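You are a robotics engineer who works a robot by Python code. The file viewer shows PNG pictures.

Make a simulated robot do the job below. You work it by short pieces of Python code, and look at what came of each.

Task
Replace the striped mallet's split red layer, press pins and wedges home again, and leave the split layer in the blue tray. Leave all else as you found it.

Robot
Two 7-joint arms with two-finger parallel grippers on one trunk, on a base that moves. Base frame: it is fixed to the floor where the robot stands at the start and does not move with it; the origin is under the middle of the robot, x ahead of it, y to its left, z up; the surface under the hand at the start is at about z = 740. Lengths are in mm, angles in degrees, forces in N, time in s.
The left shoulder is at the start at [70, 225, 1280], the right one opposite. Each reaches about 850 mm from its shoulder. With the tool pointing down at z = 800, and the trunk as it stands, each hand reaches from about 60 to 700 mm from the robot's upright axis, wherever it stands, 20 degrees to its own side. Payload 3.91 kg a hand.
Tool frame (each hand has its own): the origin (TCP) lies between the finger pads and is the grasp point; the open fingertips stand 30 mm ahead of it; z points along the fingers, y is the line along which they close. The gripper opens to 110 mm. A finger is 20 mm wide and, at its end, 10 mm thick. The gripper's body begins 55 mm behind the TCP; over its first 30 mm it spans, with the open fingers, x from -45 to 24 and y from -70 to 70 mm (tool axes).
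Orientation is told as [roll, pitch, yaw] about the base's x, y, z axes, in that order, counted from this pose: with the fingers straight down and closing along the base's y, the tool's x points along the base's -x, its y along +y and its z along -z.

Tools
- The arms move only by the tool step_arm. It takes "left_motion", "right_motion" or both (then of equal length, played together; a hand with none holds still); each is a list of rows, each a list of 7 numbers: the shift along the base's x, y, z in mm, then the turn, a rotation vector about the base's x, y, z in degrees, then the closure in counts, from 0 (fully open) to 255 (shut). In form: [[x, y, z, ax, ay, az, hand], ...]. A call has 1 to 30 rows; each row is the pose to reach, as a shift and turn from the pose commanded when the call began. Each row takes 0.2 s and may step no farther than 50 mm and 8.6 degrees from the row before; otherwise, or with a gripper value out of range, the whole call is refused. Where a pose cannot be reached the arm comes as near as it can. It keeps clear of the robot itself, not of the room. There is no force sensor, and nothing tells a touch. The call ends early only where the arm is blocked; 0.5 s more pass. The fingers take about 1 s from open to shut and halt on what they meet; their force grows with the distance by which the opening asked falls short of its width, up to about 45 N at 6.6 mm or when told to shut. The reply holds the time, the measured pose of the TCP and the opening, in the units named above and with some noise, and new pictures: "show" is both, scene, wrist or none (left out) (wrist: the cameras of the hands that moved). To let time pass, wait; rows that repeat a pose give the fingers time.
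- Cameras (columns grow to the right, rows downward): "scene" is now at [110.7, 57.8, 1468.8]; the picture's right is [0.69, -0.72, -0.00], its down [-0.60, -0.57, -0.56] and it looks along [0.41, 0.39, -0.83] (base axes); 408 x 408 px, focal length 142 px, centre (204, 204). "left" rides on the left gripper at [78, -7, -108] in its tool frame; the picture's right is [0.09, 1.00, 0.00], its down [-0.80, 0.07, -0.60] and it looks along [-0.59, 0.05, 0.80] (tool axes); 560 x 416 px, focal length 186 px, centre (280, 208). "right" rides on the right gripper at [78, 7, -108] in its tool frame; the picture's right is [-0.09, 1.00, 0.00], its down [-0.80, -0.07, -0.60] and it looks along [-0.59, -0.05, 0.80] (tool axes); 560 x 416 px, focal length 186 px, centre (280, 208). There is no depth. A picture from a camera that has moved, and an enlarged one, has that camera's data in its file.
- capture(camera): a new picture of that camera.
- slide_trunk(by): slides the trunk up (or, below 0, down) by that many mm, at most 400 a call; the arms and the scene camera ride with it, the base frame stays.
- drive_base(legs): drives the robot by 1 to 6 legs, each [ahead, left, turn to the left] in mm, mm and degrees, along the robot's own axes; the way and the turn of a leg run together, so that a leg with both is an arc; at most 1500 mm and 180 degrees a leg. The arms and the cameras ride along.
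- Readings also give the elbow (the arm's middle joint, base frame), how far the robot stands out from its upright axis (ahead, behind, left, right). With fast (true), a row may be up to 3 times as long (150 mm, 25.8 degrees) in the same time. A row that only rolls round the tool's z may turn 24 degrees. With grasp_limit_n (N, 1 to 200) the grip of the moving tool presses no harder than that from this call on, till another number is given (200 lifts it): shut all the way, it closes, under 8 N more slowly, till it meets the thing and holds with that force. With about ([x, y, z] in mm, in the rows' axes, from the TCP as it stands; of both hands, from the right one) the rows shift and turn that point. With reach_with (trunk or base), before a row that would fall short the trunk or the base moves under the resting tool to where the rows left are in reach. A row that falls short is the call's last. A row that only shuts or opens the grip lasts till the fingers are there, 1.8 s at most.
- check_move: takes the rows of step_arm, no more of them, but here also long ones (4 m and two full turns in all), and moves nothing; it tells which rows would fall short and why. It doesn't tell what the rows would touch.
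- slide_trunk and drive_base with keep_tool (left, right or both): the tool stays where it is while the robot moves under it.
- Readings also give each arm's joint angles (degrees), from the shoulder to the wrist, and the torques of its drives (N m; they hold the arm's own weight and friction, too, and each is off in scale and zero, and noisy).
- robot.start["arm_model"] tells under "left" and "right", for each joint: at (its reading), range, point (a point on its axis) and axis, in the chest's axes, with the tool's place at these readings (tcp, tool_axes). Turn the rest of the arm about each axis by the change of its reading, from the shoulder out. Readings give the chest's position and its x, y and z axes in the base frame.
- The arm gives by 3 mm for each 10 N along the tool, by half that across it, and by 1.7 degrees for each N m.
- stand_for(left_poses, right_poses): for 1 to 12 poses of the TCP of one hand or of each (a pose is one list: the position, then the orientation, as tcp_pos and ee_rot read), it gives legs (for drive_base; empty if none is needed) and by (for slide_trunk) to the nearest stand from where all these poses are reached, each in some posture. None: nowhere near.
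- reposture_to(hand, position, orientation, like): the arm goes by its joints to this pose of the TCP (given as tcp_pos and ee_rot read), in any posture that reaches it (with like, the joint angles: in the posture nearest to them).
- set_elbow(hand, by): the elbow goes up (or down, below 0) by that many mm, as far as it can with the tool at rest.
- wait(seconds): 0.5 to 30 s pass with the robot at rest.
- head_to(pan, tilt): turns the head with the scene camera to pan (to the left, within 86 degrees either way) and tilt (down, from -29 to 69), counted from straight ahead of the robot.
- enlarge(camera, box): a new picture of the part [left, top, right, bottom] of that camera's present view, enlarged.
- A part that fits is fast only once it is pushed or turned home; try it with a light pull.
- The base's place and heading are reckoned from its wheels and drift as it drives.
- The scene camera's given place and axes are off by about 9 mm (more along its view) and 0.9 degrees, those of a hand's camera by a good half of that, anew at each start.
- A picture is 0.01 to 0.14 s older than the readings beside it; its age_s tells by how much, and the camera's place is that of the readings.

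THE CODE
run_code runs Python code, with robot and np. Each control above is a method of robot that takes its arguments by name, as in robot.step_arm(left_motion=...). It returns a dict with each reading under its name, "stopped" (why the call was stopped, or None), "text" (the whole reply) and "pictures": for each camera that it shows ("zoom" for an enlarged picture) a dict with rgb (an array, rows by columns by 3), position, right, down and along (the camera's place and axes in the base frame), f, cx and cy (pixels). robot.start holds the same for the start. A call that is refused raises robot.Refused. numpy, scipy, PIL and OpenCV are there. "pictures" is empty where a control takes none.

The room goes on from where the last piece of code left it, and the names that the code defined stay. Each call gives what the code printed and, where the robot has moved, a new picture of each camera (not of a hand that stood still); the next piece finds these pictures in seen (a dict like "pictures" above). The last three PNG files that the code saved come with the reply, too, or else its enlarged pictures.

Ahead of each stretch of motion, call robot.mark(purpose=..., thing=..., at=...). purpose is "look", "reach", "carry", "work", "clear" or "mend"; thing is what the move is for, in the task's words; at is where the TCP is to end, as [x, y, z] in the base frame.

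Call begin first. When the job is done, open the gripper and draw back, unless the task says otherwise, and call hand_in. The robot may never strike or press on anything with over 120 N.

Request:
begin()

```text
The code runs in /workdir/runs/start0.
clock: 0.0
left_tcp_pos: [282.1, 427.7, 1217.6]
left_ee_rot: [-0.1, 0.1, 0.0]
left_opening: 109.8
left_joint angles: [30.1, 135.3, -13.7, 125.3, -83.8, 44.3, 110.1]
left_joint torques: [3.87, 12.43, 4.85, -4.42, 0.11, -0.02, -0.03]
left_elbow: [-17.5, 438.9, 1472.0]
right_tcp_pos: [437.2, 81.0, 1224.3]
right_ee_rot: [-0.1, 0.0, 0.0]
right_opening: 109.8
right_joint angles: [148.5, -6.9, -122.6, 86.5, -50.6, 60.0, -172.0]
right_joint torques: [12.88, 9.66, 3.7, -7.74, 0.07, 0.14, -0.17]
right_elbow: [233.7, -169.8, 1526.3]
trunk travel left (down, up): [-775.0, 165.0]
robot x, y, heading: [0.5, 1.0, 0.2]
stands out: [481.0, 265.0, 519.0, 284.0]
chest position: [3.5, 2.8, 1279.6]
chest axes: [[1.0, 0.0, -0.0026], [0.0, 1.0, -0.0022], [0.0026, 0.0022, 1.0]]
head pan, tilt: [43.8, 55.5]
at 0 s; pictures: scene, right, left
```

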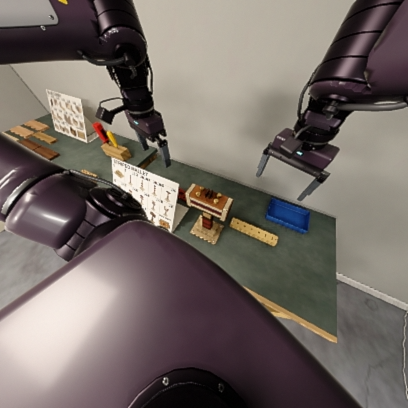

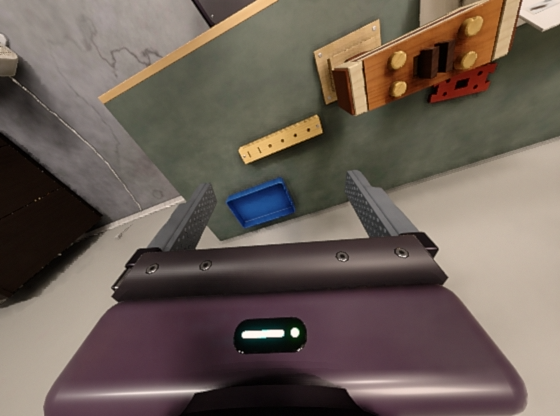

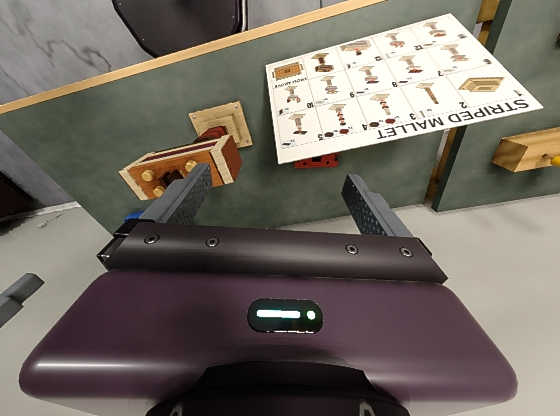

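```python
import os
print(os.getcwd())
print(robot.start.keys())
print(robot.start['arm_model'])
for k,v in robot.start['pictures'].items():
    print(k,{kk:(vv if kk!='rgb' else vv.shape) for kk,vv in v.items()})
r=robot.enlarge(camera='left',box=[255,5,555,175])
print(r['text'])
from PIL import Image
z=r['pictures']['zoom']
print({kk:(vv if kk!='rgb' else vv.shape) for kk,vv in z.items()})
Image.fromarray(z['rgb']).rotate(180).save('sheet.png')
```

```text
/workdir/runs/start0
dict_keys(['stopped', 'text', 'clock', 'left_tcp_pos', 'left_ee_rot', 'left_opening', 'left_joint angles', 'left_joint torques', 'left_elbow', 'right_tcp_pos', 'right_ee_rot', 'right_opening', 'right_joint angles', 'right_joint torques', 'right_elbow', 'trunk travel left (down, up)', 'robot x, y, heading', 'stands out', 'chest position', 'chest axes', 'head pan, tilt', 'pictures', 'arm_model'])
{'left': {'at': [30.06, 135.29, -13.67, 125.35, -83.8, 44.34, 110.06], 'range': [[-66.0, 170.0], [-23.0, 147.0], [-147.0, 147.0], [2.0, 144.0], [-84.0, 84.0], [-115.0, 115.0], [-172.0, 172.0]], 'point': [[66.7, 152.2, 0.7], [66.7, 222.2, 0.9], [34.5, 285.4, 56.3], [-22.1, 436.2, 192.5], [256.3, 372.7, 185.4], [274.5, 422.1, 132.0], [274.7, 422.3, 77.0]], 'axis': [[0.0, -1.0, -0.0022], [0.8642, -0.0011, 0.5032], [0.3576, -0.7022, -0.6157], [0.1397, 0.6921, -0.7081], [-0.2425, -0.6695, -0.7022], [-0.9394, 0.3429, -0.0026], [-0.004, -0.0034, 1.0]], 'slides': [False, False, False, False, False, False, False], 'tcp': [275.3, 422.7, -58.0], 'tool_axes': [[-1.0, 0.0, -0.004], [0.0, 1.0, 0.0034], [0.004, 0.0034, -1.0]]}, 'right': {'at': [148.45, -6.9, -122.61, 86.52, -50.56, 59.99, -171.96], 'range': [[-66.0, 170.0], [-23.0, 147.0], [-147.0, 147.0], [2.0, 144.0], [-84.0, 84.0], [-115.0, 115.0], [-172.0, 172.0]],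 'point': [[66.7, -157.8, 0.0], [66.7, -227.8, -0.1], [113.2, -217.2, 76.2], [230.0, -175.6, 246.8], [364.6, 65.9, 175.0], [429.1, 75.2, 137.8], [429.3, 75.3, 82.8]], 'axis': [[0.0, -1.0, -0.0022], [0.8535, 0.0011, -0.521], [0.5172, 0.1183, 0.8476], [-0.7528, 0.5341, 0.3848], [0.4916, 0.0672, 0.8682], [-0.1401, 0.9901, 0.0026], [0.0042, 0.0032, -1.0]], 'slides': [False, False, False, False, False, False, False], 'tcp': [429.9, 75.8, -52.2], 'tool_axes': [[-1.0, -0.0002, -0.0042], [-0.0002, 1.0, 0.0032], [0.0042, 0.0032, -1.0]]}}
scene {'position': array([ 110.7,   57.8, 1468.8]), 'right': array([ 6.920e-01, -7.219e-01, -2.000e-04]), 'down': array([-0.5965, -0.5717, -0.5634]), 'along': array([ 0.4065,  0.39  , -0.8262]), 'f': 142.0, 'cx': 204.0, 'cy': 204.0, 'age_s': 0.115, 'rgb': (408, 408, 3)}
right {'position': array([ 357.8,   87. , 1332.4]), 'right': array([ 0.088 ,  0.9961, -0.0024]), 'down': array([ 0.8006, -0.0692,  0.5952]), 'along': array([ 0.5927, -0.0543, -0.8036]), 'f': 186.5, 'cx': 280.0, 'cy': 208.0, 'age_s': 0.131, 'rgb': (416, 560, 3)}
left {'position': array([ 202.8,  420.8, 1326.2]), 'right': array([-0.0862,  0.9963, -0.002 ]), 'down': array([0.8013, 0.0705, 0.5942]), 'along': array([ 0.5921,  0.0496, -0.8043]), 'f': 186.5, 'cx': 280.0, 'cy': 208.0, 'age_s': 0.114, 'rgb': (416, 560, 3)}
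1.87 times; it has an f, cx and cy of its own
{'position': array([ 202.8,  420.8, 1326.2]), 'right': array([-0.0862,  0.9963, -0.002 ]), 'down': array([0.8013, 0.0705, 0.5942]), 'along': array([ 0.5921,  0.0496, -0.8043]), 'f': 348.1, 'cx': 46.7, 'cy': 388.3, 'age_s': 0.114, 'rgb': (416, 560, 3)}
at 0 s; pictures: sheet.png
```

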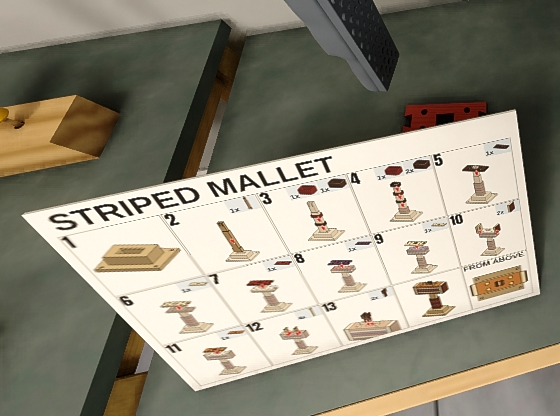

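```python
import cv2
def mosaic(cam,box,scale=6):
    W,H=(408,408) if cam=='scene' else (560,416)
    tw,th=int(W/scale),int(H/scale)
    l,t,r_,b=box
    out=np.zeros((int((b-t)*scale),int((r_-l)*scale),3),np.uint8)
    base=robot.capture(camera=cam)['pictures'][cam]
    y=t
    while y<b:
        x=l
        while x<r_:
            x0=min(x,W-tw);y0=min(y,H-th)
            z=robot.enlarge(camera=cam,box=[x0,y0,x0+tw,y0+th])['pictures']['zoom']
            s=z['f']/base['f']
            # zoom px -> base px: (u-cxz)/s+cx
            k=scale/s
            M=np.array([[k,0,(-z['cx']/s+base['cx']-l)*scale+0.5*k-0.5],[0,k,(-z['cy']/s+base['cy']-t)*scale+0.5*k-0.5]])
            w=cv2.warpAffine(z['rgb'],M,(out.shape[1],out.shape[0]),flags=cv2.INTER_LINEAR)
            m=cv2.warpAffine(np.ones(z['rgb'].shape[:2],np.float32),M,(out.shape[1],out.shape[0]))>0.999
            out[m]=w[m]
            x+=tw-1
        y+=th-1
    c=dict(base); c['rgb']=out; c['f']=base['f']*scale; c['cx']=(base['cx']-l)*scale; c['cy']=(base['cy']-t)*scale
    return c
def save(c,name):
    Image.fromarray(c['rgb'] if isinstance(c,dict) else c).save(name)
m=mosaic('left',[255,5,555,175])
src=np.float32([[(545-255)*6,(107-5)*6],[(277-255)*6,(164-5)*6],[(265-255)*6,(66-5)*6],[(451-255)*6,(12-5)*6]])
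dst=np.float32([[0,0],[1700,0],[1700,1200],[0,1200]])
Hm=cv2.getPerspectiveTransform(src,dst)
save(cv2.warpPerspective(m['rgb'],Hm,(1700,1200),flags=cv2.INTER_CUBIC),'sheetL.png')
ms=mosaic('scene',[100,140,320,260])
save(ms,'scene0.png')
mr=mosaic('right',[300,0,540,130])
save(mr,'right0.png')
```

```text
at 0 s; pictures: sheetL.png, scene0.png, right0.png
```

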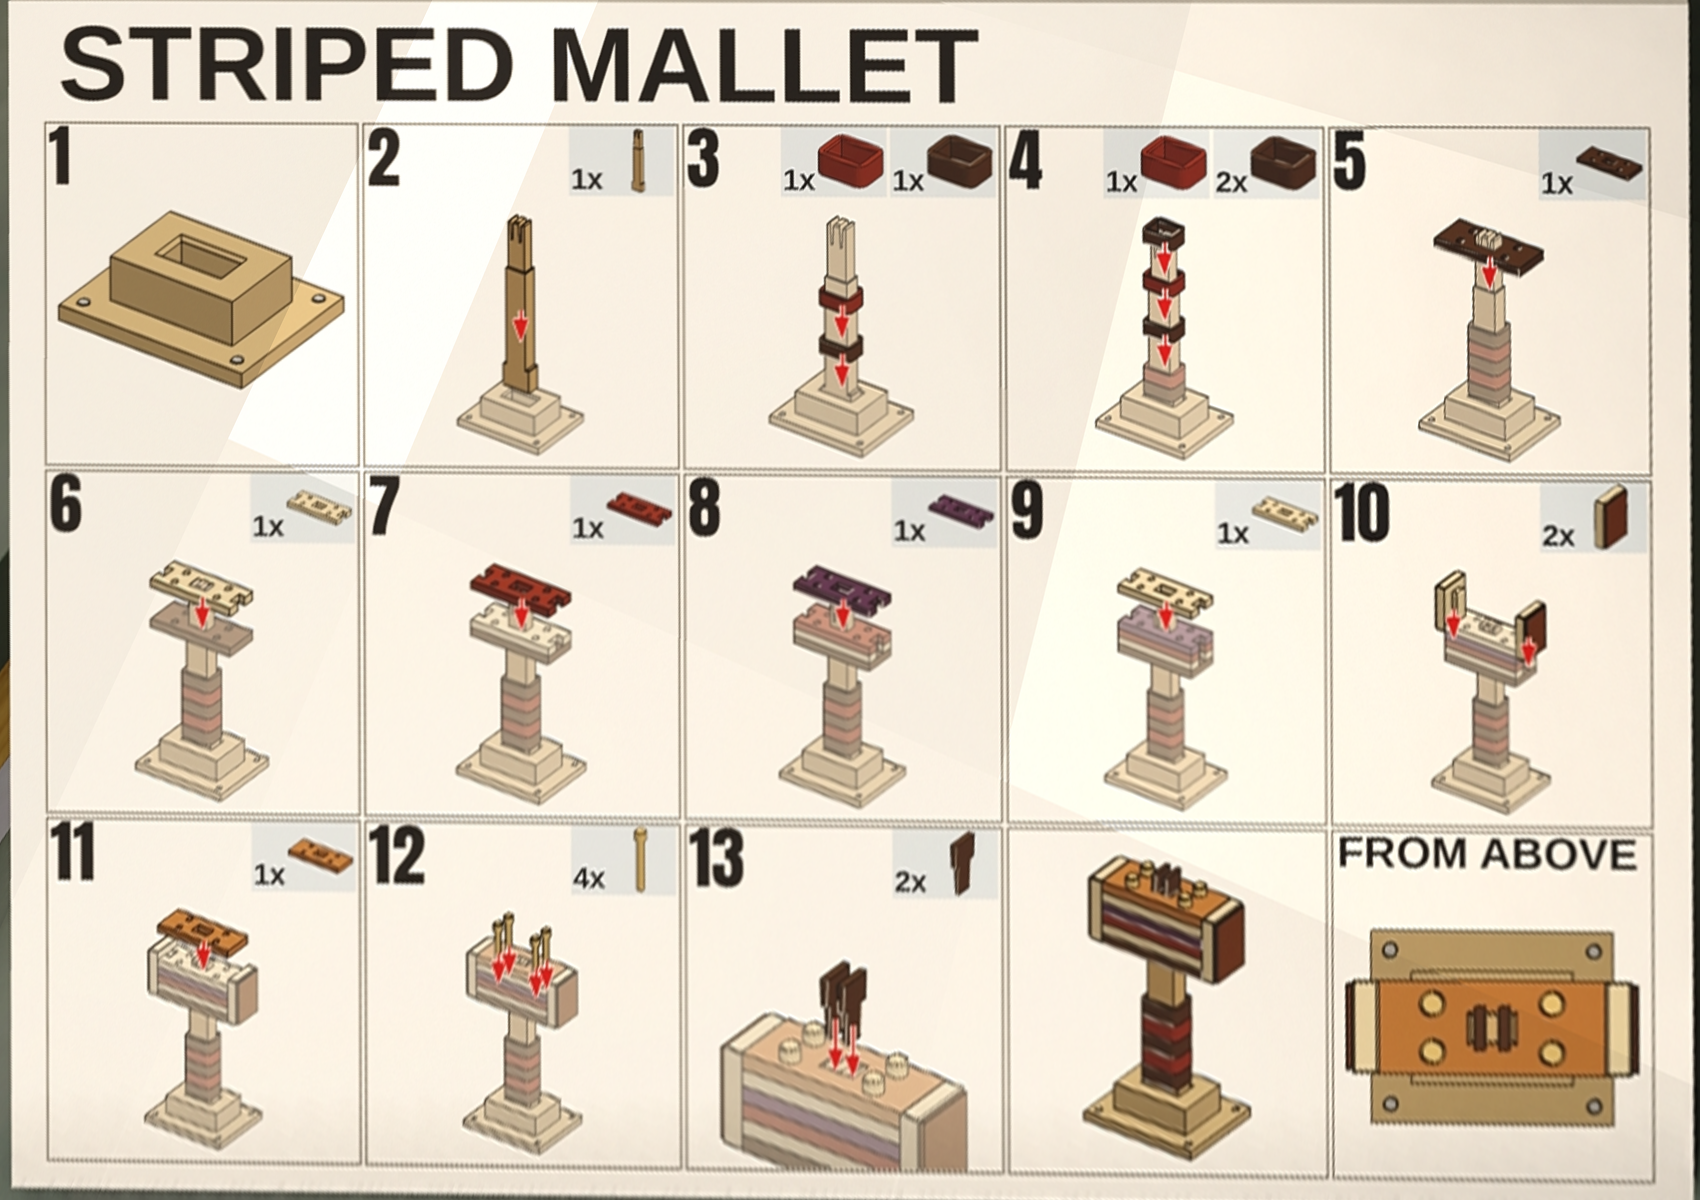

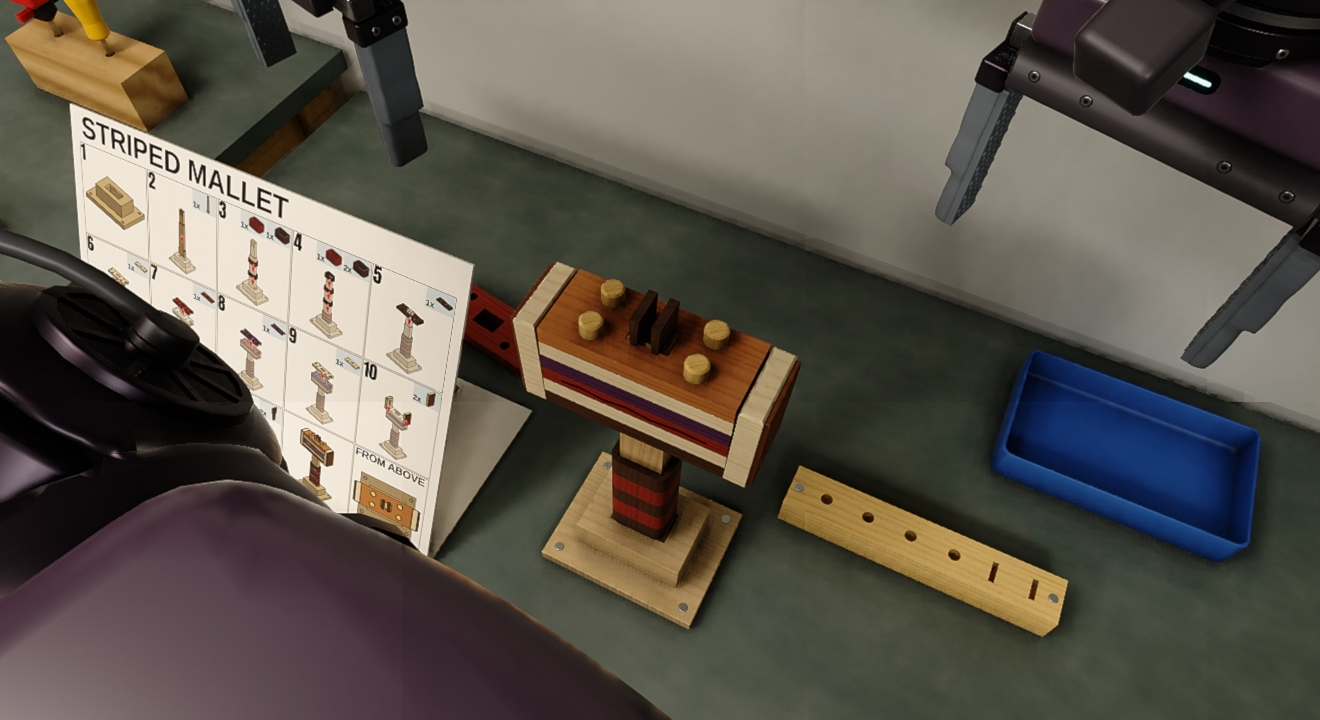

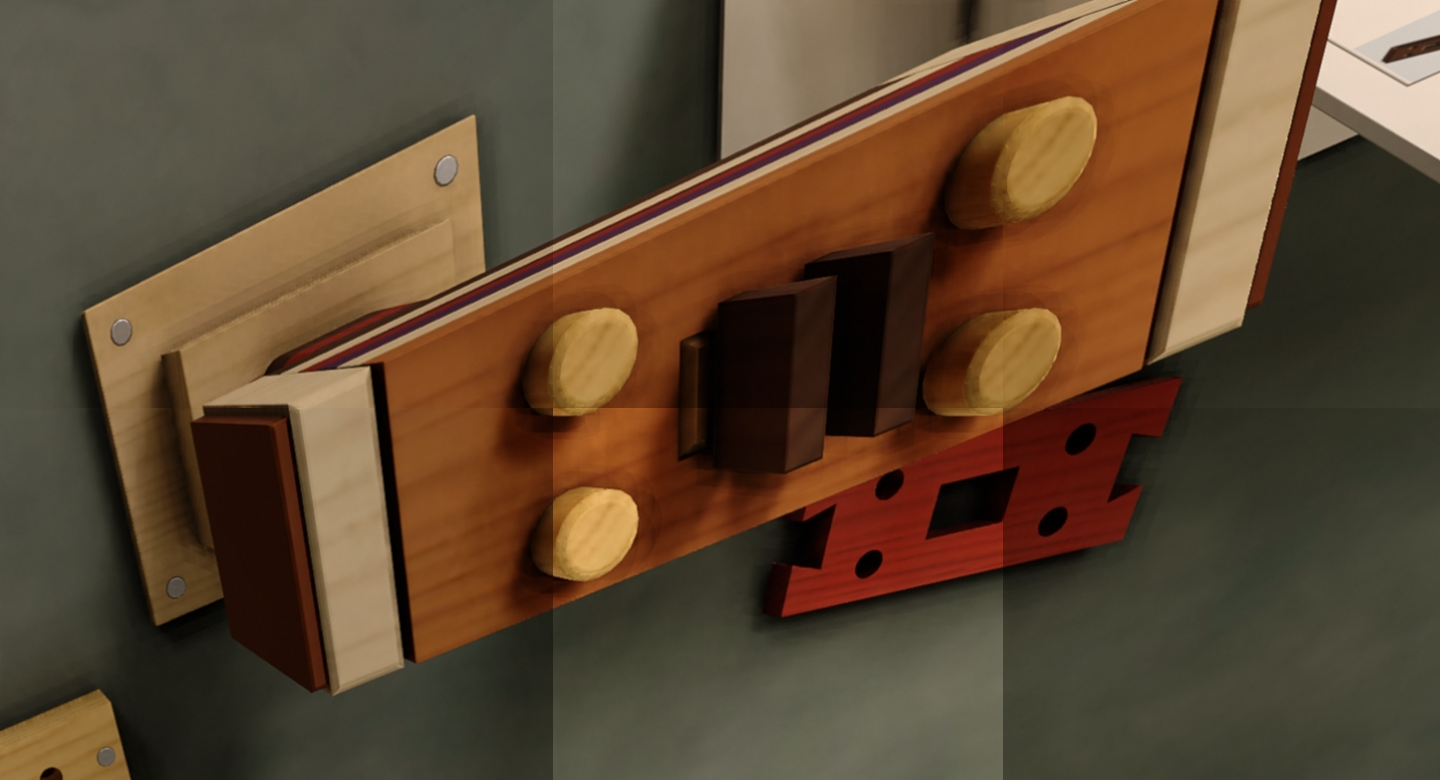

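```python
S0=mosaic('scene',[0,70,340,350],scale=4)
save(S0,'scene_all.png')
L0=mosaic('left',[100,80,360,230])
save(L0,'left0.png')
R0b=mosaic('right',[200,90,350,240])
save(R0b,'right0b.png')
R0=mr; SC0=ms; LS0=m
```

```text
at 0 s; pictures: scene_all.png, left0.png, right0b.png
```

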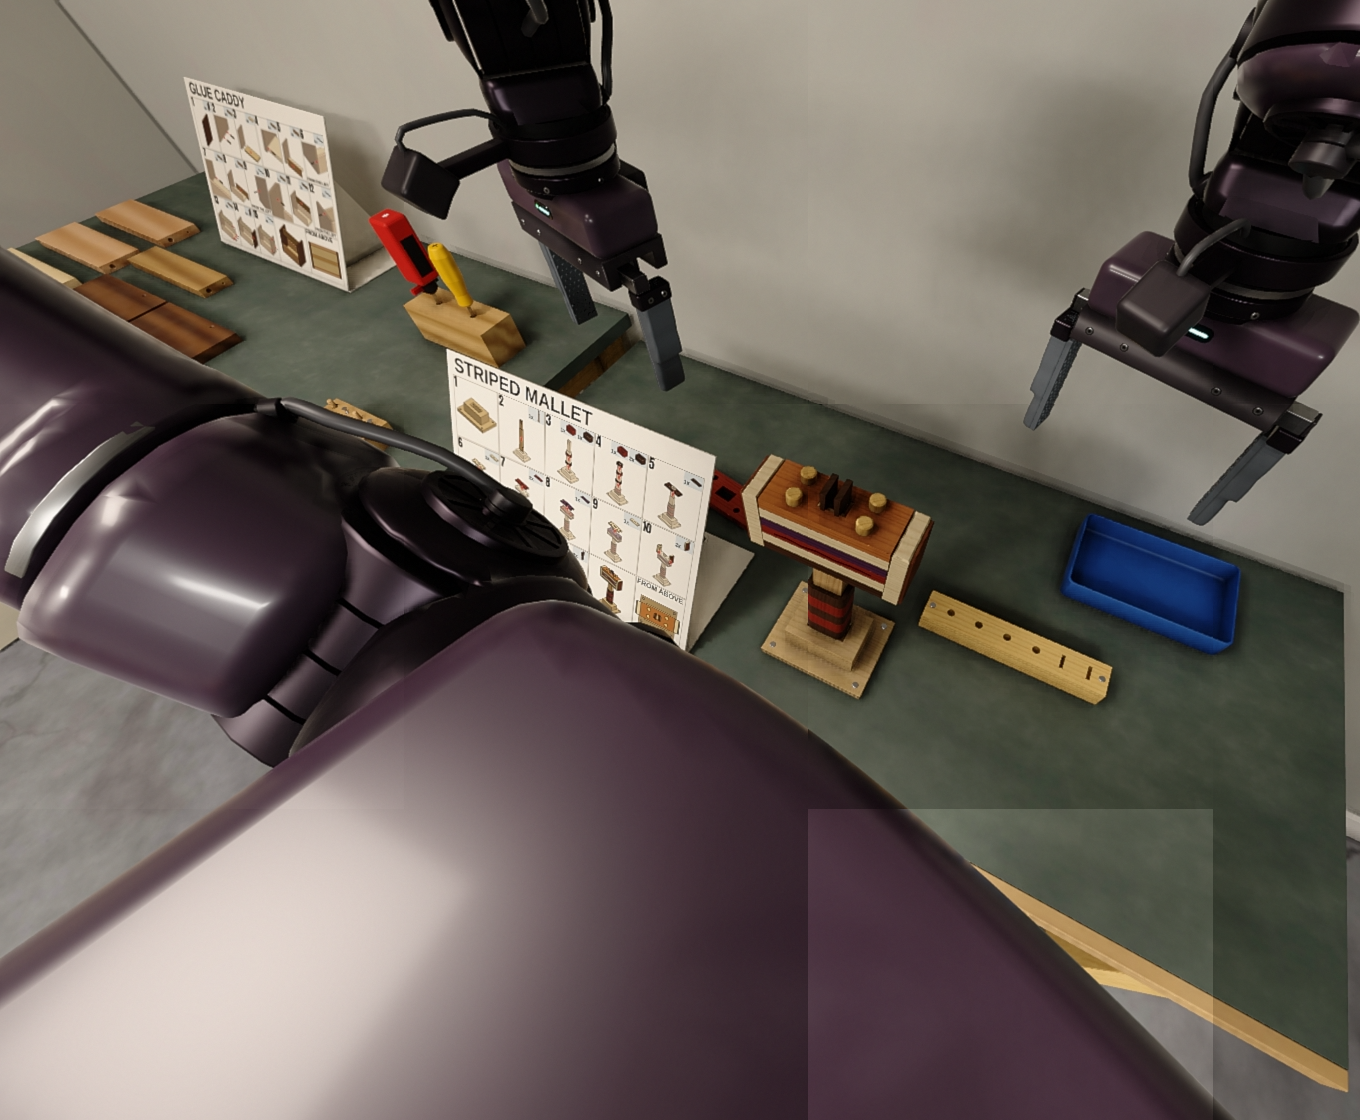

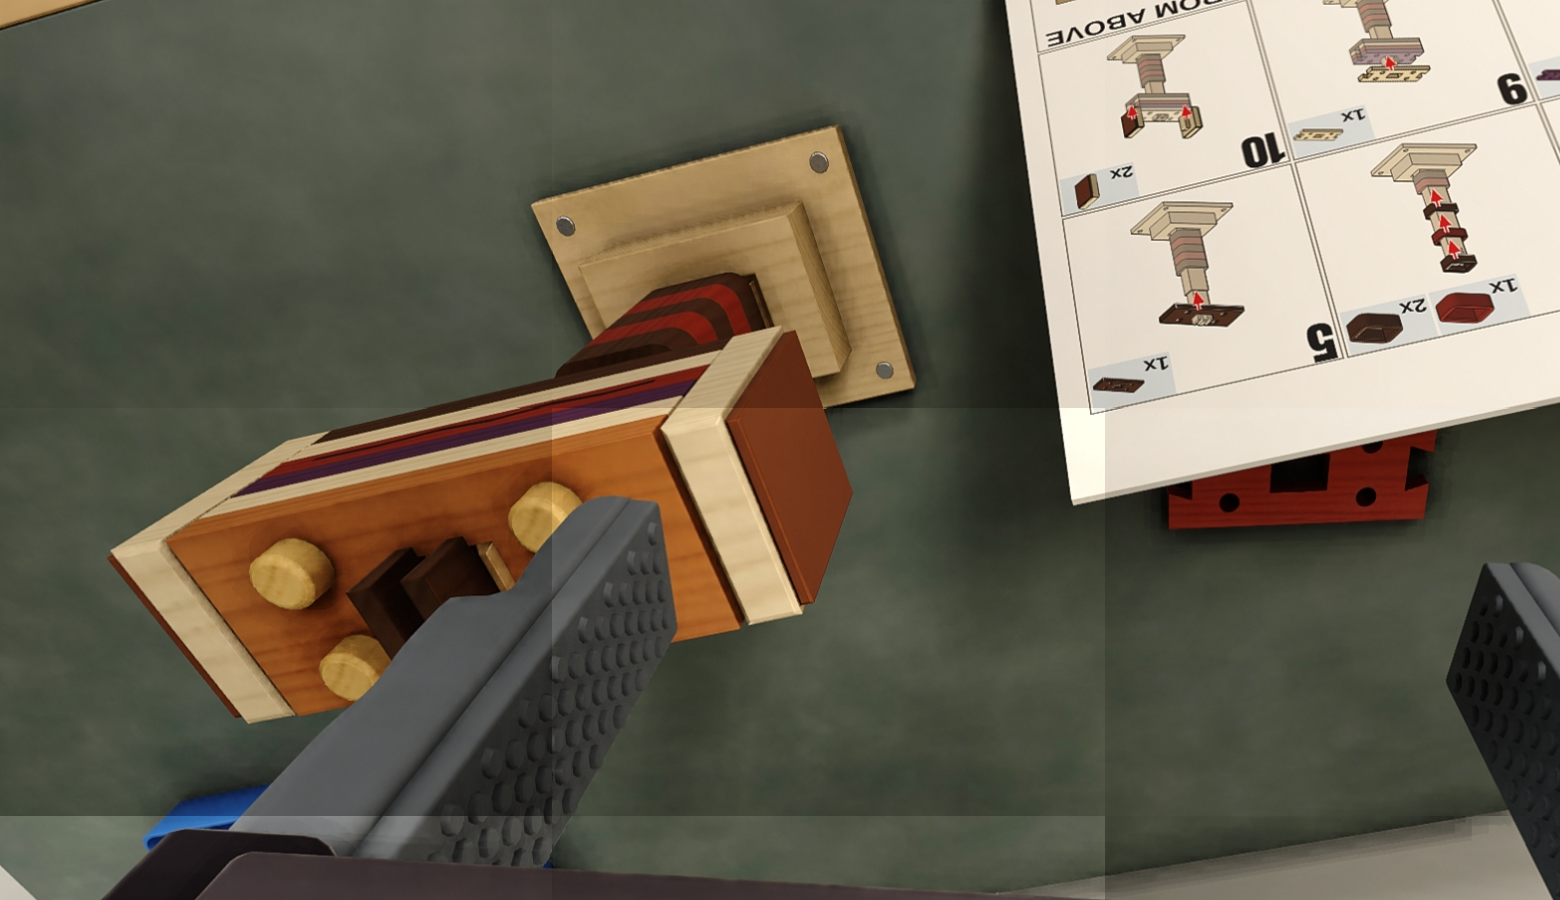

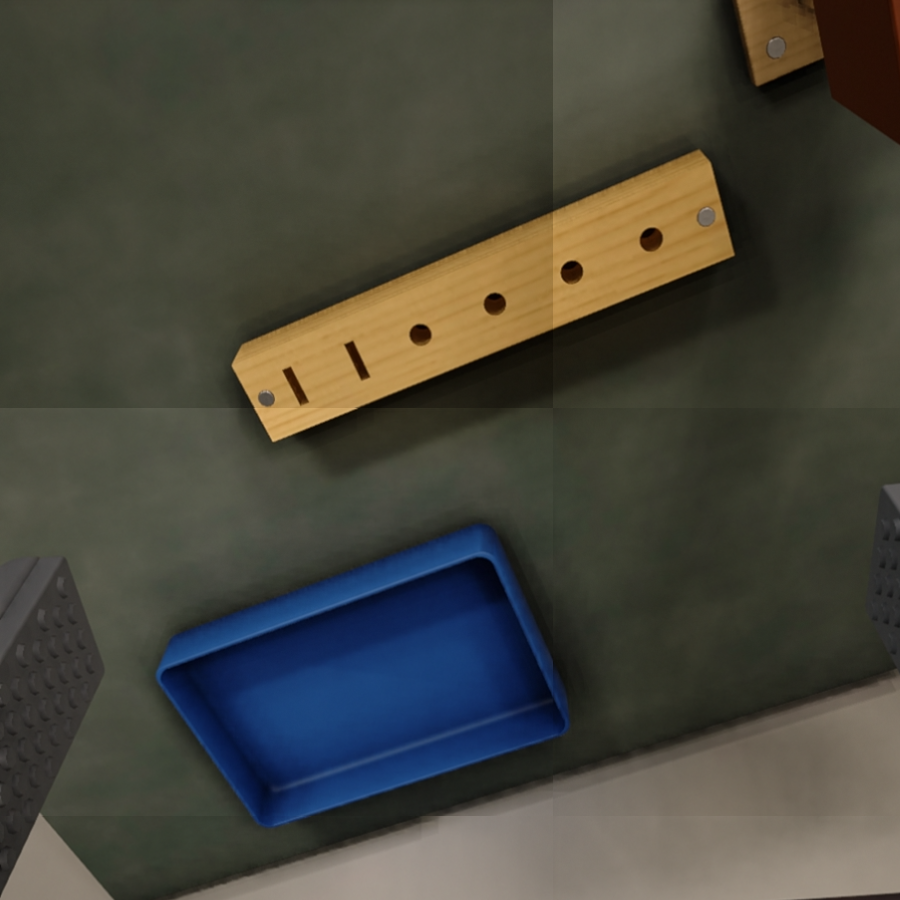

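```python
np.set_printoptions(precision=1,suppress=True,linewidth=150)
def ray(c,u,v):
    d=np.array(c['along'])+(u+.5-c['cx'])/c['f']*np.array(c['right'])+(v+.5-c['cy'])/c['f']*np.array(c['down'])
    return np.array(c['position'],float),d/np.linalg.norm(d)
def proj(c,P):
    d=np.asarray(P,float)-np.array(c['position'])
    z=d@np.array(c['along'])
    return np.stack([c['cx']+c['f']*(d@np.array(c['right']))/z-.5,c['cy']+c['f']*(d@np.array(c['down']))/z-.5],-1)
def tri(*obs):
    A=np.zeros((3,3));b=np.zeros(3)
    rs=[ray(*o) for o in obs]
    for p,d in rs:
        M=np.eye(3)-np.outer(d,d);A+=M;b+=M@p
    X=np.linalg.solve(A,b)
    return X,np.array([np.linalg.norm(np.cross(X-p,d)) for p,d in rs])
def onz(c,u,v,z):
    p,d=ray(c,u,v);return p+d*(z-p[2])/d[2]
print('pin near right',tri((R0,597,357),(L0,286,578),(SC0,696,366)))
print('pin far right',tri((R0,595,534),(L0,350,672),(SC0,716,332)))
print('pin near left',tri((R0,1050,152),(L0,543,522),(SC0,590,323)))
print('pin far left',tri((R0,1013,360),(SC0,612,290)))
print('screw near right',tri((R0,121,331),(L0,565,226),(SC0,683,607)))
print('screw near left',tri((R0,446,170),(L0,819,162),(SC0,559,547)))
print('screw far right',tri((R0,176,587),(SC0,726,519)))
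print('screw far left',tri((L0,884,370),(SC0,607,465)))
print('top NR',tri((R0,384,364),(L0,168,541),(SC0,737,420)))
print('top FR',tri((R0,417,660),(L0,297,714),(SC0,771,347)))
print('top NL',tri((L0,657,430),(SC0,537,332)))
print('top FL',tri((R0,1143,368),(L0,739,628),(SC0,579,270)))
for nm,a,b in [('rs1',(706,216),(799,488)),('h1',(651,239),(826,499)),('h2',(571,272),(868,517)),('h3',(495,304),(910,536)),('h4',(420,335),(954,555)),('s1',(357,360),(994,572)),('s2',(295,386),(1034,589)),('rs2',(266,398),(1054,598))]:
    print(nm,tri((R0b,*a),(SC0,*b)))
print('red hole',tri((R0,868,564),(L0,1229,503)),tri((R0,1052,521),(L0,1366,497)))
print('red FR',tri((R0,783,617),(L0,1170,528)),'FL',tri((R0,1124,540),(L0,1423,518)))
print('sheet top right',tri((L0,1073,503),(SC0,473,265)))
print('sheet top left',tri((LS0,(544-255)*6,(107-5)*6),(SC0,71,104)))
```

```text
pin near right (array([ 355.9,  225.9, 1058.3]), array([4.8, 2.8, 5.6]))
pin far right (array([ 384.7,  233.9, 1057.8]), array([5.4, 3. , 6.3]))
pin near left (array([ 334.5,  295.8, 1057.9]), array([3.7, 2.3, 3.8]))
pin far left (array([ 368.4,  315.4, 1043.1]), array([0.1, 0.1]))
screw near right (array([333.2, 190. , 751.4]), array([7.1, 3. , 7.9]))
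screw near left (array([296.9, 309.9, 748.3]), array([5.5, 3.3, 6.1]))
screw far right (array([433.8, 225.8, 718.8]), array([5.7, 5.7]))
screw far left (array([381. , 338. , 762.9]), array([0.7, 0.7]))
top NR (array([ 352.9,  189.2, 1045.6]), array([5. , 3.4, 6.8]))
top FR (array([ 407.4,  206.4, 1047.3]), array([5.5, 3. , 7.1]))
top NL (array([ 309.9,  322.6, 1047.9]), array([1.3, 1.3]))
top FL (array([ 368. ,  339.5, 1046.2]), array([3.9, 2.3, 4.5]))
rs1 (array([504.3, 193.5, 728.4]), array([5.7, 5.7]))
h1 (array([512. , 166.4, 730.7]), array([6.6, 6.6]))
h2 (array([523.2, 125.5, 733.6]), array([7.4, 7.4]))
h3 (array([535.5,  85.7, 733. ]), array([8., 8.]))
h4 (array([545.9,  45.5, 737.5]), array([8.8, 8.8]))
s1 (array([553.5,  11. , 743.8]), array([8.9, 8.9]))
s2 (array([561.7, -22.7, 749.3]), array([9.7, 9.7]))
rs2 (array([566.3, -39.3, 750. ]), array([9.8, 9.8]))
red hole (array([447.6, 524.8, 740.5]), array([2.3, 2.3])) (array([438., 600., 739.]), array([2.2, 2.2]))
red FR (array([465.6, 494.3, 740.7]), array([2.8, 2.8])) FL (array([447.8, 634.9, 739.5]), array([2.8, 2.8]))
sheet top right (array([ 340.3,  430.1, 1002.6]), array([0.6, 0.6]))
sheet top left (array([ 217.2,  814.5, 1009. ]), array([5.6, 5.6]))
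at 0 s; pictures: none, as the robot has not moved
```

```python
Rf=robot.start['pictures']['right'];Lf=robot.start['pictures']['left'];Sf=robot.start['pictures']['scene']
print('table front R cam',onz(Rf,100,97,740),onz(Rf,255,0,740))
print('table front L cam',onz(Lf,0,105,740),onz(Lf,355,0,740))
print('table back',onz(Rf,220,240,740),onz(Rf,559,146,740),onz(Lf,430,207,740))
for z in (770,780):
  print('tray',z,[onz(R0b,*p,z) for p in [(157,675),(490,552),(570,730),(268,828)]])
print('tray bottom',onz(R0b,175,635,740),onz(R0b,485,523,740))
for z in (760,770):
  print('rack',z,[onz(R0b,*p,z) for p in [(232,366),(711,162),(735,255),(273,441)]])
print('rack bottom',onz(R0b,242,344,740),onz(R0b,700,149,740))
print('sheet bottom',onz(Lf,265,66,740),onz(Lf,451,12,740))
print('sheet foot',onz(SC0,532,410,742),onz(SC0,430,556,742),onz(R0,720,160,742),onz(R0,1360,135,742))
print('red',[onz(R0,*p,750) for p in [(783,617),(1124,540),(1181,378),(805,510)]])
FR0=mosaic('right',[90,160,470,300],scale=4);save(FR0,'fr0.png')
FL0=mosaic('left',[90,155,470,295],scale=4);save(FL0,'fl0.png')
```

```text
table front R cam [ 375.1 -412.   740. ] [232.6  43.3 740. ]
table front L cam [ 348.8 -349.6  740. ] [ 69.1 570.5 740. ]
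table back [ 954.5 -238.5  740. ] [629.7 949.7 740. ] [ 580.6 1040.3  740. ]
tray 770 [array([ 730.9, -145.7,  770. ]), array([663.8,  64.6, 770. ]), array([795.3, 104.7, 770. ]), array([ 861.8, -103.3,  770. ])]
tray 780 [array([ 724.2, -141.6,  780. ]), array([658.4,  65. , 780. ]), array([787.5, 104.3, 780. ]), array([852.8, -99.9, 780. ])]
tray bottom [ 721.7 -138.9  740. ] [660.7  62.  740. ]
rack 760 [array([549. , -60.4, 760. ]), array([473.2, 184. , 760. ]), array([516.2, 197.2, 760. ]), array([591.5, -47.3, 760. ])]
rack 770 [array([545.6, -57.8, 770. ]), array([471.2, 182.3, 770. ]), array([513.4, 195.3, 770. ]), array([587.4, -44.9, 770. ])]
rack bottom [544.5 -57.6 740. ] [471. 182. 740.]
sheet bottom [198.5 382.8 740. ] [ 68.6 786.7 740. ]
sheet foot [380.9 445.2 742. ] [210.1 396.5 742. ] [306.9 411.7 742. ] [321.1 649.5 742. ]
red [array([466.4, 489.7, 750. ]), array([448.6, 627.4, 750. ]), array([391.3, 618.5, 750. ]), array([424.8, 483.3, 750. ])]
at 0 s; pictures: fr0.png, fl0.png
```

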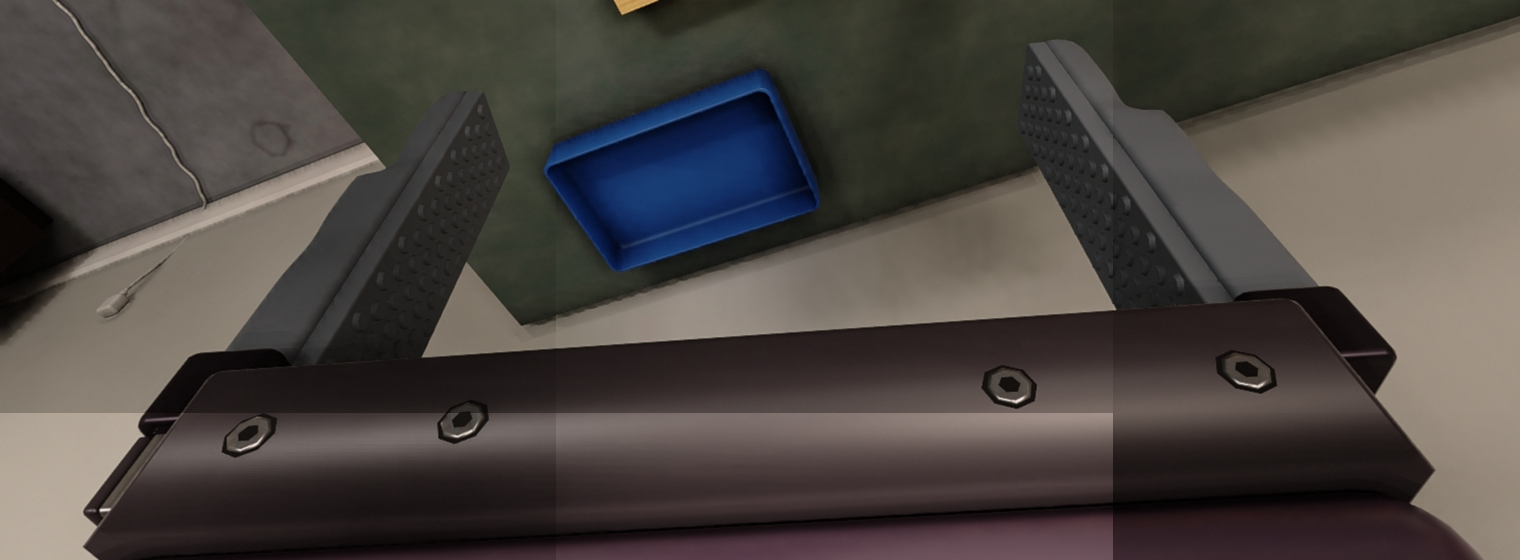

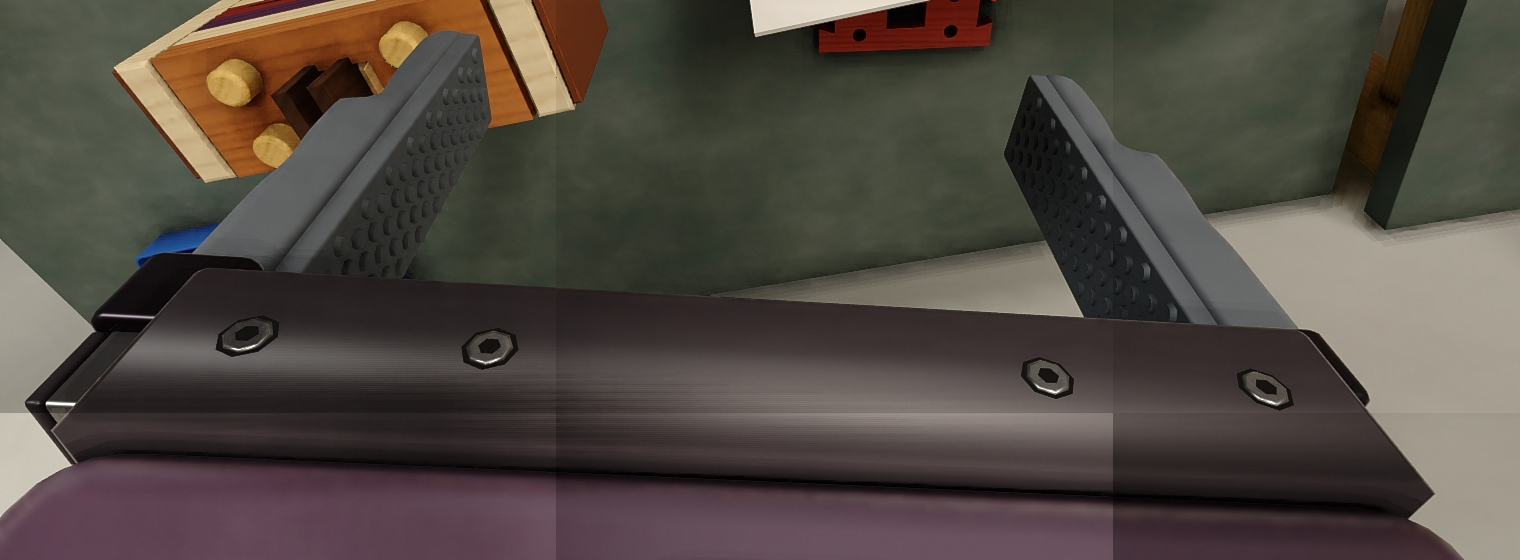

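```python
from scipy.spatial.transform import Rotation as Rot
from scipy.optimize import least_squares
R00=np.diag([-1.,1,-1])
def Rof(rpy): return Rot.from_euler('xyz',rpy,degrees=True).as_matrix()@R00
def rpyof(R): return Rot.from_matrix(R@R00).as_euler('xyz',degrees=True)
AM=robot.start['arm_model']
def fk(hand,q,chest=np.array([3.5,2.8,1279.6]),Rc=np.eye(3)):
    m=AM[hand];R=np.eye(3);t=np.zeros(3);pts=[];axs=[]
    for i in range(7):
        p=np.array(m['point'][i]);a=np.array(m['axis'][i]);a=a/np.linalg.norm(a)
        pts.append(R@p+t);axs.append(R@a)
        Ri=Rot.from_rotvec(a*np.radians(q[i]-m['at'][i])).as_matrix()
        t=R@(p-Ri@p)+t;R=R@Ri
    tcp=R@np.array(m['tcp'])+t;Rt=R@np.array(m['tool_axes']).T
    return (np.array(pts)@Rc.T+chest),np.array(axs)@Rc.T,Rc@tcp+chest,Rc@Rt
for h in ('left','right'):
    P,A,t,Rt=fk(h,AM[h]['at'])
    print(h);print(P)
    for i in range(6):
        n=np.cross(A[i],A[i+1]);print(i,'dist',round(abs((P[i+1]-P[i])@n)/np.linalg.norm(n),1),end='; ')
    print()
    P,A,t,Rt=fk(h,[0,0,0,0,0,0,0]);print(P,t);print(np.round(A*10,0))
Rp=[[360,264,1075,0,0,-72],[360,264,1180,0,0,-72],[505,160,830,0,0,-162],[735,-25,775,0,0,-72],[420,-100,770,0,0,-72]]
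Lp=[[429,554,770,0,0,-82],[360,264,1060,0,0,-72]]
print(robot.stand_for(right_poses=Rp)['text'])
print(robot.stand_for(right_poses=Rp,left_poses=Lp)['text'])
print(robot.stand_for(left_poses=Lp)['text'])
print(robot.check_move(left_motion=[[147,126,-150,0,0,-82,0],[147,126,-447,0,0,-82,0]])['text'])
print(robot.check_move(right_motion=[[-77,183,-100,0,0,-72,0],[100,0,-100,0,0,-72,0],[298,-106,-450,0,0,-72,0]])['text'])
```

```text
left
[[  70.2  155.  1280.3]
 [  70.2  225.  1280.5]
 [  38.   288.2 1335.9]
 [ -18.6  439.  1472.1]
 [ 259.8  375.5 1465. ]
 [ 278.   424.9 1411.6]
 [ 278.2  425.1 1356.6]]
0 dist 0.0; 1 dist 0.0; 2 dist 20.0; 3 dist 284.9; 4 dist 75.0; 5 dist 0.0; 
[[  70.2  155.  1280.3]
 [  70.2  225.  1280.5]
 [  70.4  225.2 1190.5]
 [  91.   225.6  980.6]
 [  71.7  226.3  695.6]
 [  71.9  226.5  620.6]
 [  72.1  226.6  565.6]] [ 72.5 226.8 430.6]
[[  0. -10.  -0.]
 [ 10.   0.   0.]
 [ -0.  -0.  10.]
 [ -0. -10.  -0.]
 [ 10.  -0.   0.]
 [  0. -10.  -0.]
 [ -0.  -0.  10.]]
right
[[  70.2 -155.  1279.6]
 [  70.2 -225.  1279.5]
 [ 116.7 -214.4 1355.8]
 [ 233.5 -172.8 1526.4]
 [ 368.1   68.7 1454.6]
 [ 432.6   78.  1417.4]
 [ 432.8   78.1 1362.4]]
0 dist 0.0; 1 dist 0.0; 2 dist 20.1; 3 dist 284.9; 4 dist 75.0; 5 dist 0.0; 
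[[  70.2 -155.  1279.6]
 [  70.2 -225.  1279.4]
 [  70.5 -224.8 1189.4]
 [  91.1 -224.3  979.5]
 [  71.8 -223.7  694.5]
 [  72.  -223.6  619.5]
 [  72.2 -223.4  564.5]] [  72.5 -223.1  429.5]
[[  0. -10.  -0.]
 [-10.  -0.  -0.]
 [  0.   0. -10.]
 [ -0. -10.  -0.]
 [-10.   0.  -0.]
 [ -0. -10.  -0.]
 [  0.   0. -10.]]
legs: [[150.0, 75.0, 0.0], [0.0, 0.0, 15.0]]
by: -100.0
legs: [[150.0, 75.0, 0.0], [0.0, 0.0, 30.0]]
by: 0.0
legs: []
by: -100.0
left hand would fall short: row 2 (row 2: joint 1 at its end (1 is at the shoulder); short by 75.0 mm and 0.0 degrees; another posture of the arm reaches the last pose; with reach_with the robot looks for a place from which the rows are in reach)
right hand would fall short: row 1, 2, 3 (row 1: the arm would meet the robot's body; short by 160.0 mm and 52.0 degrees; no clear posture reaches the last pose from here; it does with the base 100.0 mm ahead and 0.0 to the left and the trunk moved by -300.0; with reach_with the robot looks for a place from which the rows are in reach)
at 0 s; pictures: scene
```

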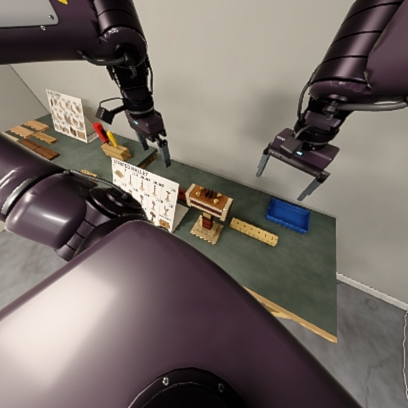

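```python
def Rz(a): return Rot.from_euler('z',a,degrees=True).as_matrix()
def fkb(hand,q,stand):
    bx,by,th,dz=stand
    return fk(hand,q,chest=np.array([bx,by,0])+Rz(th)@np.array([3.,1.8,1279.6+dz]),Rc=Rz(th))
def ik(hand,p,R,stand,q0,w=1e-3):
    rg=np.array(AM[hand]['range'])
    def f(q):
        P,A,t,Rt=fkb(hand,q,stand)
        return np.r_[t-p,Rot.from_matrix(Rt@R.T).as_rotvec()*300,w*(q-q0)]
    s=least_squares(f,np.clip(q0,rg[:,0]+1,rg[:,1]-1),bounds=(rg[:,0],rg[:,1]),max_nfev=60)
    return s.x,np.linalg.norm(s.fun[:6])
a_=np.linspace(0,1,25)
sheetP=np.array([(1-v)*((1-u)*np.array([198,383,740])+u*np.array([69,787,740]))+v*((1-u)*np.array([340,430,1005])+u*np.array([217,815,1005])) for u in np.linspace(0,1,40) for v in a_])
es=np.array([.952,.305,0]);el=np.array([-.305,.952,0])
malP=np.array([np.array([360,264,z])+s*es+l*el for z in (985,1015,1046,1070) for s in (-29,0,29) for l in np.linspace(-90,90,10)])
def segd(Pts,a,b):
    d=b-a;t=np.clip((Pts-a)@d/(d@d),0,1);return np.linalg.norm(Pts-a-t[:,None]*d,axis=1).min()
def clear(P,Pts): return min(segd(Pts,P[1],P[3]),segd(Pts,P[3],P[4]),segd(Pts,P[4],P[5]),segd(Pts,P[5],P[6]))
rng=np.random.default_rng(0)
def fam(hand,p,yaw,stand,n=25):
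    rg=np.array(AM[hand]['range']);out=[]
    for i in range(n):
        q0=rng.uniform(rg[:,0],rg[:,1])
        q,e=ik(hand,np.array(p,float),Rof([0,0,yaw]),stand,q0)
        if e<1:
            P=fkb(hand,q,stand)[0];out.append((q,P[3],clear(P,sheetP),clear(P,malP)))
    out.sort(key=lambda o:-o[1][2])
    for o in out: print(np.round(o[0]).astype(int),'elbow',np.round(o[1]).astype(int),'sheet %.0f mallet %.0f'%o[2:])
for st in [(40,60,17.5,0),(40,60,17.5,-100)]:
    print(st,'left spare');fam('left',[429,554,773],-82.5,st)
print('right tray');fam('right',[735,-25,778],-72,(40,60,17.5,-100))
print('right mallet');fam('right',[360,264,1075],-72,(40,60,17.5,-100))
```

```text
(40, 60, 17.5, 0) left spare
[ 87  -2 147  66  35  17  95] elbow [ 324  386 1251] sheet 102 mallet 132
[  85   36 -139   65  -39   15   29] elbow [ 226  527 1243] sheet 102 mallet 176
[ 84  -5 138  64  42  14 102] elbow [ 327  370 1236] sheet 105 mallet 121
[ 79  -9 128  62  50   8 111] elbow [ 327  352 1215] sheet 108 mallet 105
[  76   41 -119   62  -51    7   17] elbow [ 203  538 1213] sheet 100 mallet 185
[ 73 -12 114  59  58  -1 120] elbow [ 322  336 1187] sheet 107 mallet 84
[ 62  43 -92  58 -62  -6   4] elbow [ 178  539 1173] sheet 89 mallet 196
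[ 48  41 -61  54 -70 -23  -9] elbow [ 158  525 1129] sheet 67 mallet 206
[ 56 -15  78  54  71 -27 139] elbow [ 293  314 1120] sheet 78 mallet 33
[ 29  27  -9  52 -74 -60 -34] elbow [ 141  468 1057] sheet 15 mallet 190
[ 24  19   8  56 -66 -75 -51] elbow [ 138  429 1031] sheet 5 mallet 169
[  26   -1   16   60   57  -81 -170] elbow [ 181  340 1019] sheet 2 mallet 62
[  17    5   16   69   -6  -87 -111] elbow [ 129  358 1001] sheet 6 mallet 113
[  17    5   16   70   -1  -87 -115] elbow [ 130  356 1001] sheet 3 mallet 110
(40, 60, 17.5, -100) left spare
[105  -4 147  82  36  21  90] elbow [ 324  371 1241] sheet 96 mallet 121
[105  -4 147  82  36  21  90] elbow [ 324  371 1241] sheet 96 mallet 121
[104  -6 145  82  38  20  91] elbow [ 326  366 1236] sheet 97 mallet 117
[ 91 -16 122  77  60   8 107] elbow [ 339  320 1177] sheet 101 mallet 73
[  92   48 -122   77  -60    8   21] elbow [ 178  561 1177] sheet 88 mallet 190
[  85   50 -112   76  -65    3   17] elbow [ 169  565 1157] sheet 83 mallet 195
[ 77  51 -97  74 -71  -3  12] elbow [ 160  566 1132] sheet 74 mallet 201
[ 68  51 -82  72 -76 -10   8] elbow [ 152  563 1107] sheet 63 mallet 207
[ 75 -21  94  72  77 -11 120] elbow [ 330  295 1104] sheet 80 mallet 16
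[ 60  50 -70  70 -81 -16   5] elbow [ 148  558 1085] sheet 53 mallet 208
[ 59  50 -67  70 -82 -18   5] elbow [ 147  557 1080] sheet 50 mallet 208
[ 66 -20  79  69  84 -22 125] elbow [ 318  293 1068] sheet 65 mallet 6
[ 66 -20  79  69  84 -22 125] elbow [ 318  293 1068] sheet 65 mallet 6
[  20    2   25   83  -30 -104  -95] elbow [149 348 906] sheet 4 mallet 127
right tray
[ 92  -2 147  44  44  39 -58] elbow [ 461  -42 1174] sheet 516 mallet 255
[  91   16 -144   42  -48   37 -140] elbow [ 474 -114 1167] sheet 552 mallet 299
[  90   16 -142   42  -50   36 -141] elbow [ 474 -114 1165] sheet 552 mallet 299
[  88   16 -137   39  -55   34 -146] elbow [ 474 -115 1157] sheet 552 mallet 299
[  80   15 -113   24  -70   19 -166] elbow [ 468 -105 1123] sheet 552 mallet 292
[ 78   0 106  17  74  11 -21] elbow [ 459  -63 1115] sheet 519 mallet 255
[ 73  14 -56   9 -76 -31 166] elbow [ 463 -100 1103] sheet 552 mallet 284
[ 70  -4  46  14  75 -44   4] elbow [ 446  -44 1088] sheet 491 mallet 230
[ 63  16 -23  20 -73 -61 157] elbow [ 452 -128 1064] sheet 568 mallet 301
[ 53  13  -1  32 -64 -81 143] elbow [ 430 -125 1021] sheet 560 mallet 297
[ 48   0   1  41  51 -89  38] elbow [400 -64 994] sheet 490 mallet 236
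[ 46   1   0  45  44 -91  45] elbow [395 -71 985] sheet 496 mallet 241
[ 44   2   0  47  37 -92  51] elbow [391 -76 979] sheet 500 mallet 245
[ 43   2   0  48  33 -92  55] elbow [388 -79 976] sheet 502 mallet 247
[ 42   3   1  50  25 -93  61] elbow [385 -84 971] sheet 507 mallet 252
[ 42   3   1  51  23 -93  64] elbow [384 -85 970] sheet 508 mallet 253
[ 41   4   2  52  15 -93  71] elbow [382 -89 967] sheet 512 mallet 257
[ 41   4   3  53  11 -94  74] elbow [381 -90 966] sheet 514 mallet 259
right mallet
[ 135   -4 -105   96  -67   43  -78] elbow [ 367  -34 1387] sheet 265 mallet 140
[ 132   -3 -102   95  -72   41  -80] elbow [ 378  -32 1376] sheet 265 mallet 140
[ 132   -3 -101   94  -72   40  -81] elbow [ 378  -32 1375] sheet 265 mallet 140
[123  -3 -93  92 -84  33 -85] elbow [ 403  -26 1342] sheet 265 mallet 140
at 0 s; pictures: none, as the robot has not moved
```

```python
U=mosaic('scene',[230,270,408,408],scale=4)
U['rgb']=(255*(U['rgb']/255.)**0.7).astype(np.uint8)
save(U,'under.png')
print(onz(U,400,300,0),onz(U,250,165,0))
for z in (1120,1180):
    print(z);fam('right',[360,264,z],-72,(40,60,17.5,0),n=12)
print('rack');fam('right',[505,160,830],-162,(40,60,17.5,0),n=12)
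print('park');fam('right',[335,-17,773],-72,(40,60,17.5,0),n=12)
```

```text
[ 564.5 -810.3    0. ] [ 565.  -520.2    0. ]
1120
1180
[ 162  -13 -130  102  -11   56  -49] elbow [ 248  -26 1550] sheet 352 mallet 245
[ 152   -8 -120  100  -35   54  -62] elbow [ 297  -37 1536] sheet 352 mallet 245
rack
[ 65  16 -88  73 -78 -22 -36] elbow [ 447 -114 1154] sheet 316 mallet 94
[ 63  16 -86  72 -79 -23 -37] elbow [ 444 -115 1148] sheet 316 mallet 94
[ 56  15 -73  70 -84 -33 -42] elbow [ 428 -116 1119] sheet 316 mallet 94
[ 56  15 -73  70 -84 -33 -42] elbow [ 428 -116 1119] sheet 316 mallet 94
[  18   -4  -38   79   56 -100  161] elbow [ 267  -73 1000] sheet 284 mallet 32
[  17   -3  -37   80   53 -100  163] elbow [265 -74 999] sheet 286 mallet 34
park
[  87   26 -147  118  -36  -26 -101] elbow [ 472 -167 1247] sheet 430 mallet 183
[  62   45 -115  116  -55  -36 -117] elbow [ 420 -267 1167] sheet 430 mallet 189
[  32   50  -79  114  -68  -46 -129] elbow [ 347 -306 1103] sheet 430 mallet 189
[  -2   37  -36  112  -83  -62 -145] elbow [ 234 -295 1033] sheet 430 mallet 189
[-34  11 -16 119   4 -84 105] elbow [  48 -227 1023] sheet 430 mallet 189
[-31  11 -24 118  37 -84  79] elbow [  57 -221 1016] sheet 430 mallet 189
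[-30  10 -25 117  44 -84  72] elbow [  61 -217 1014] sheet 430 mallet 189
at 0 s; pictures: under.png
```

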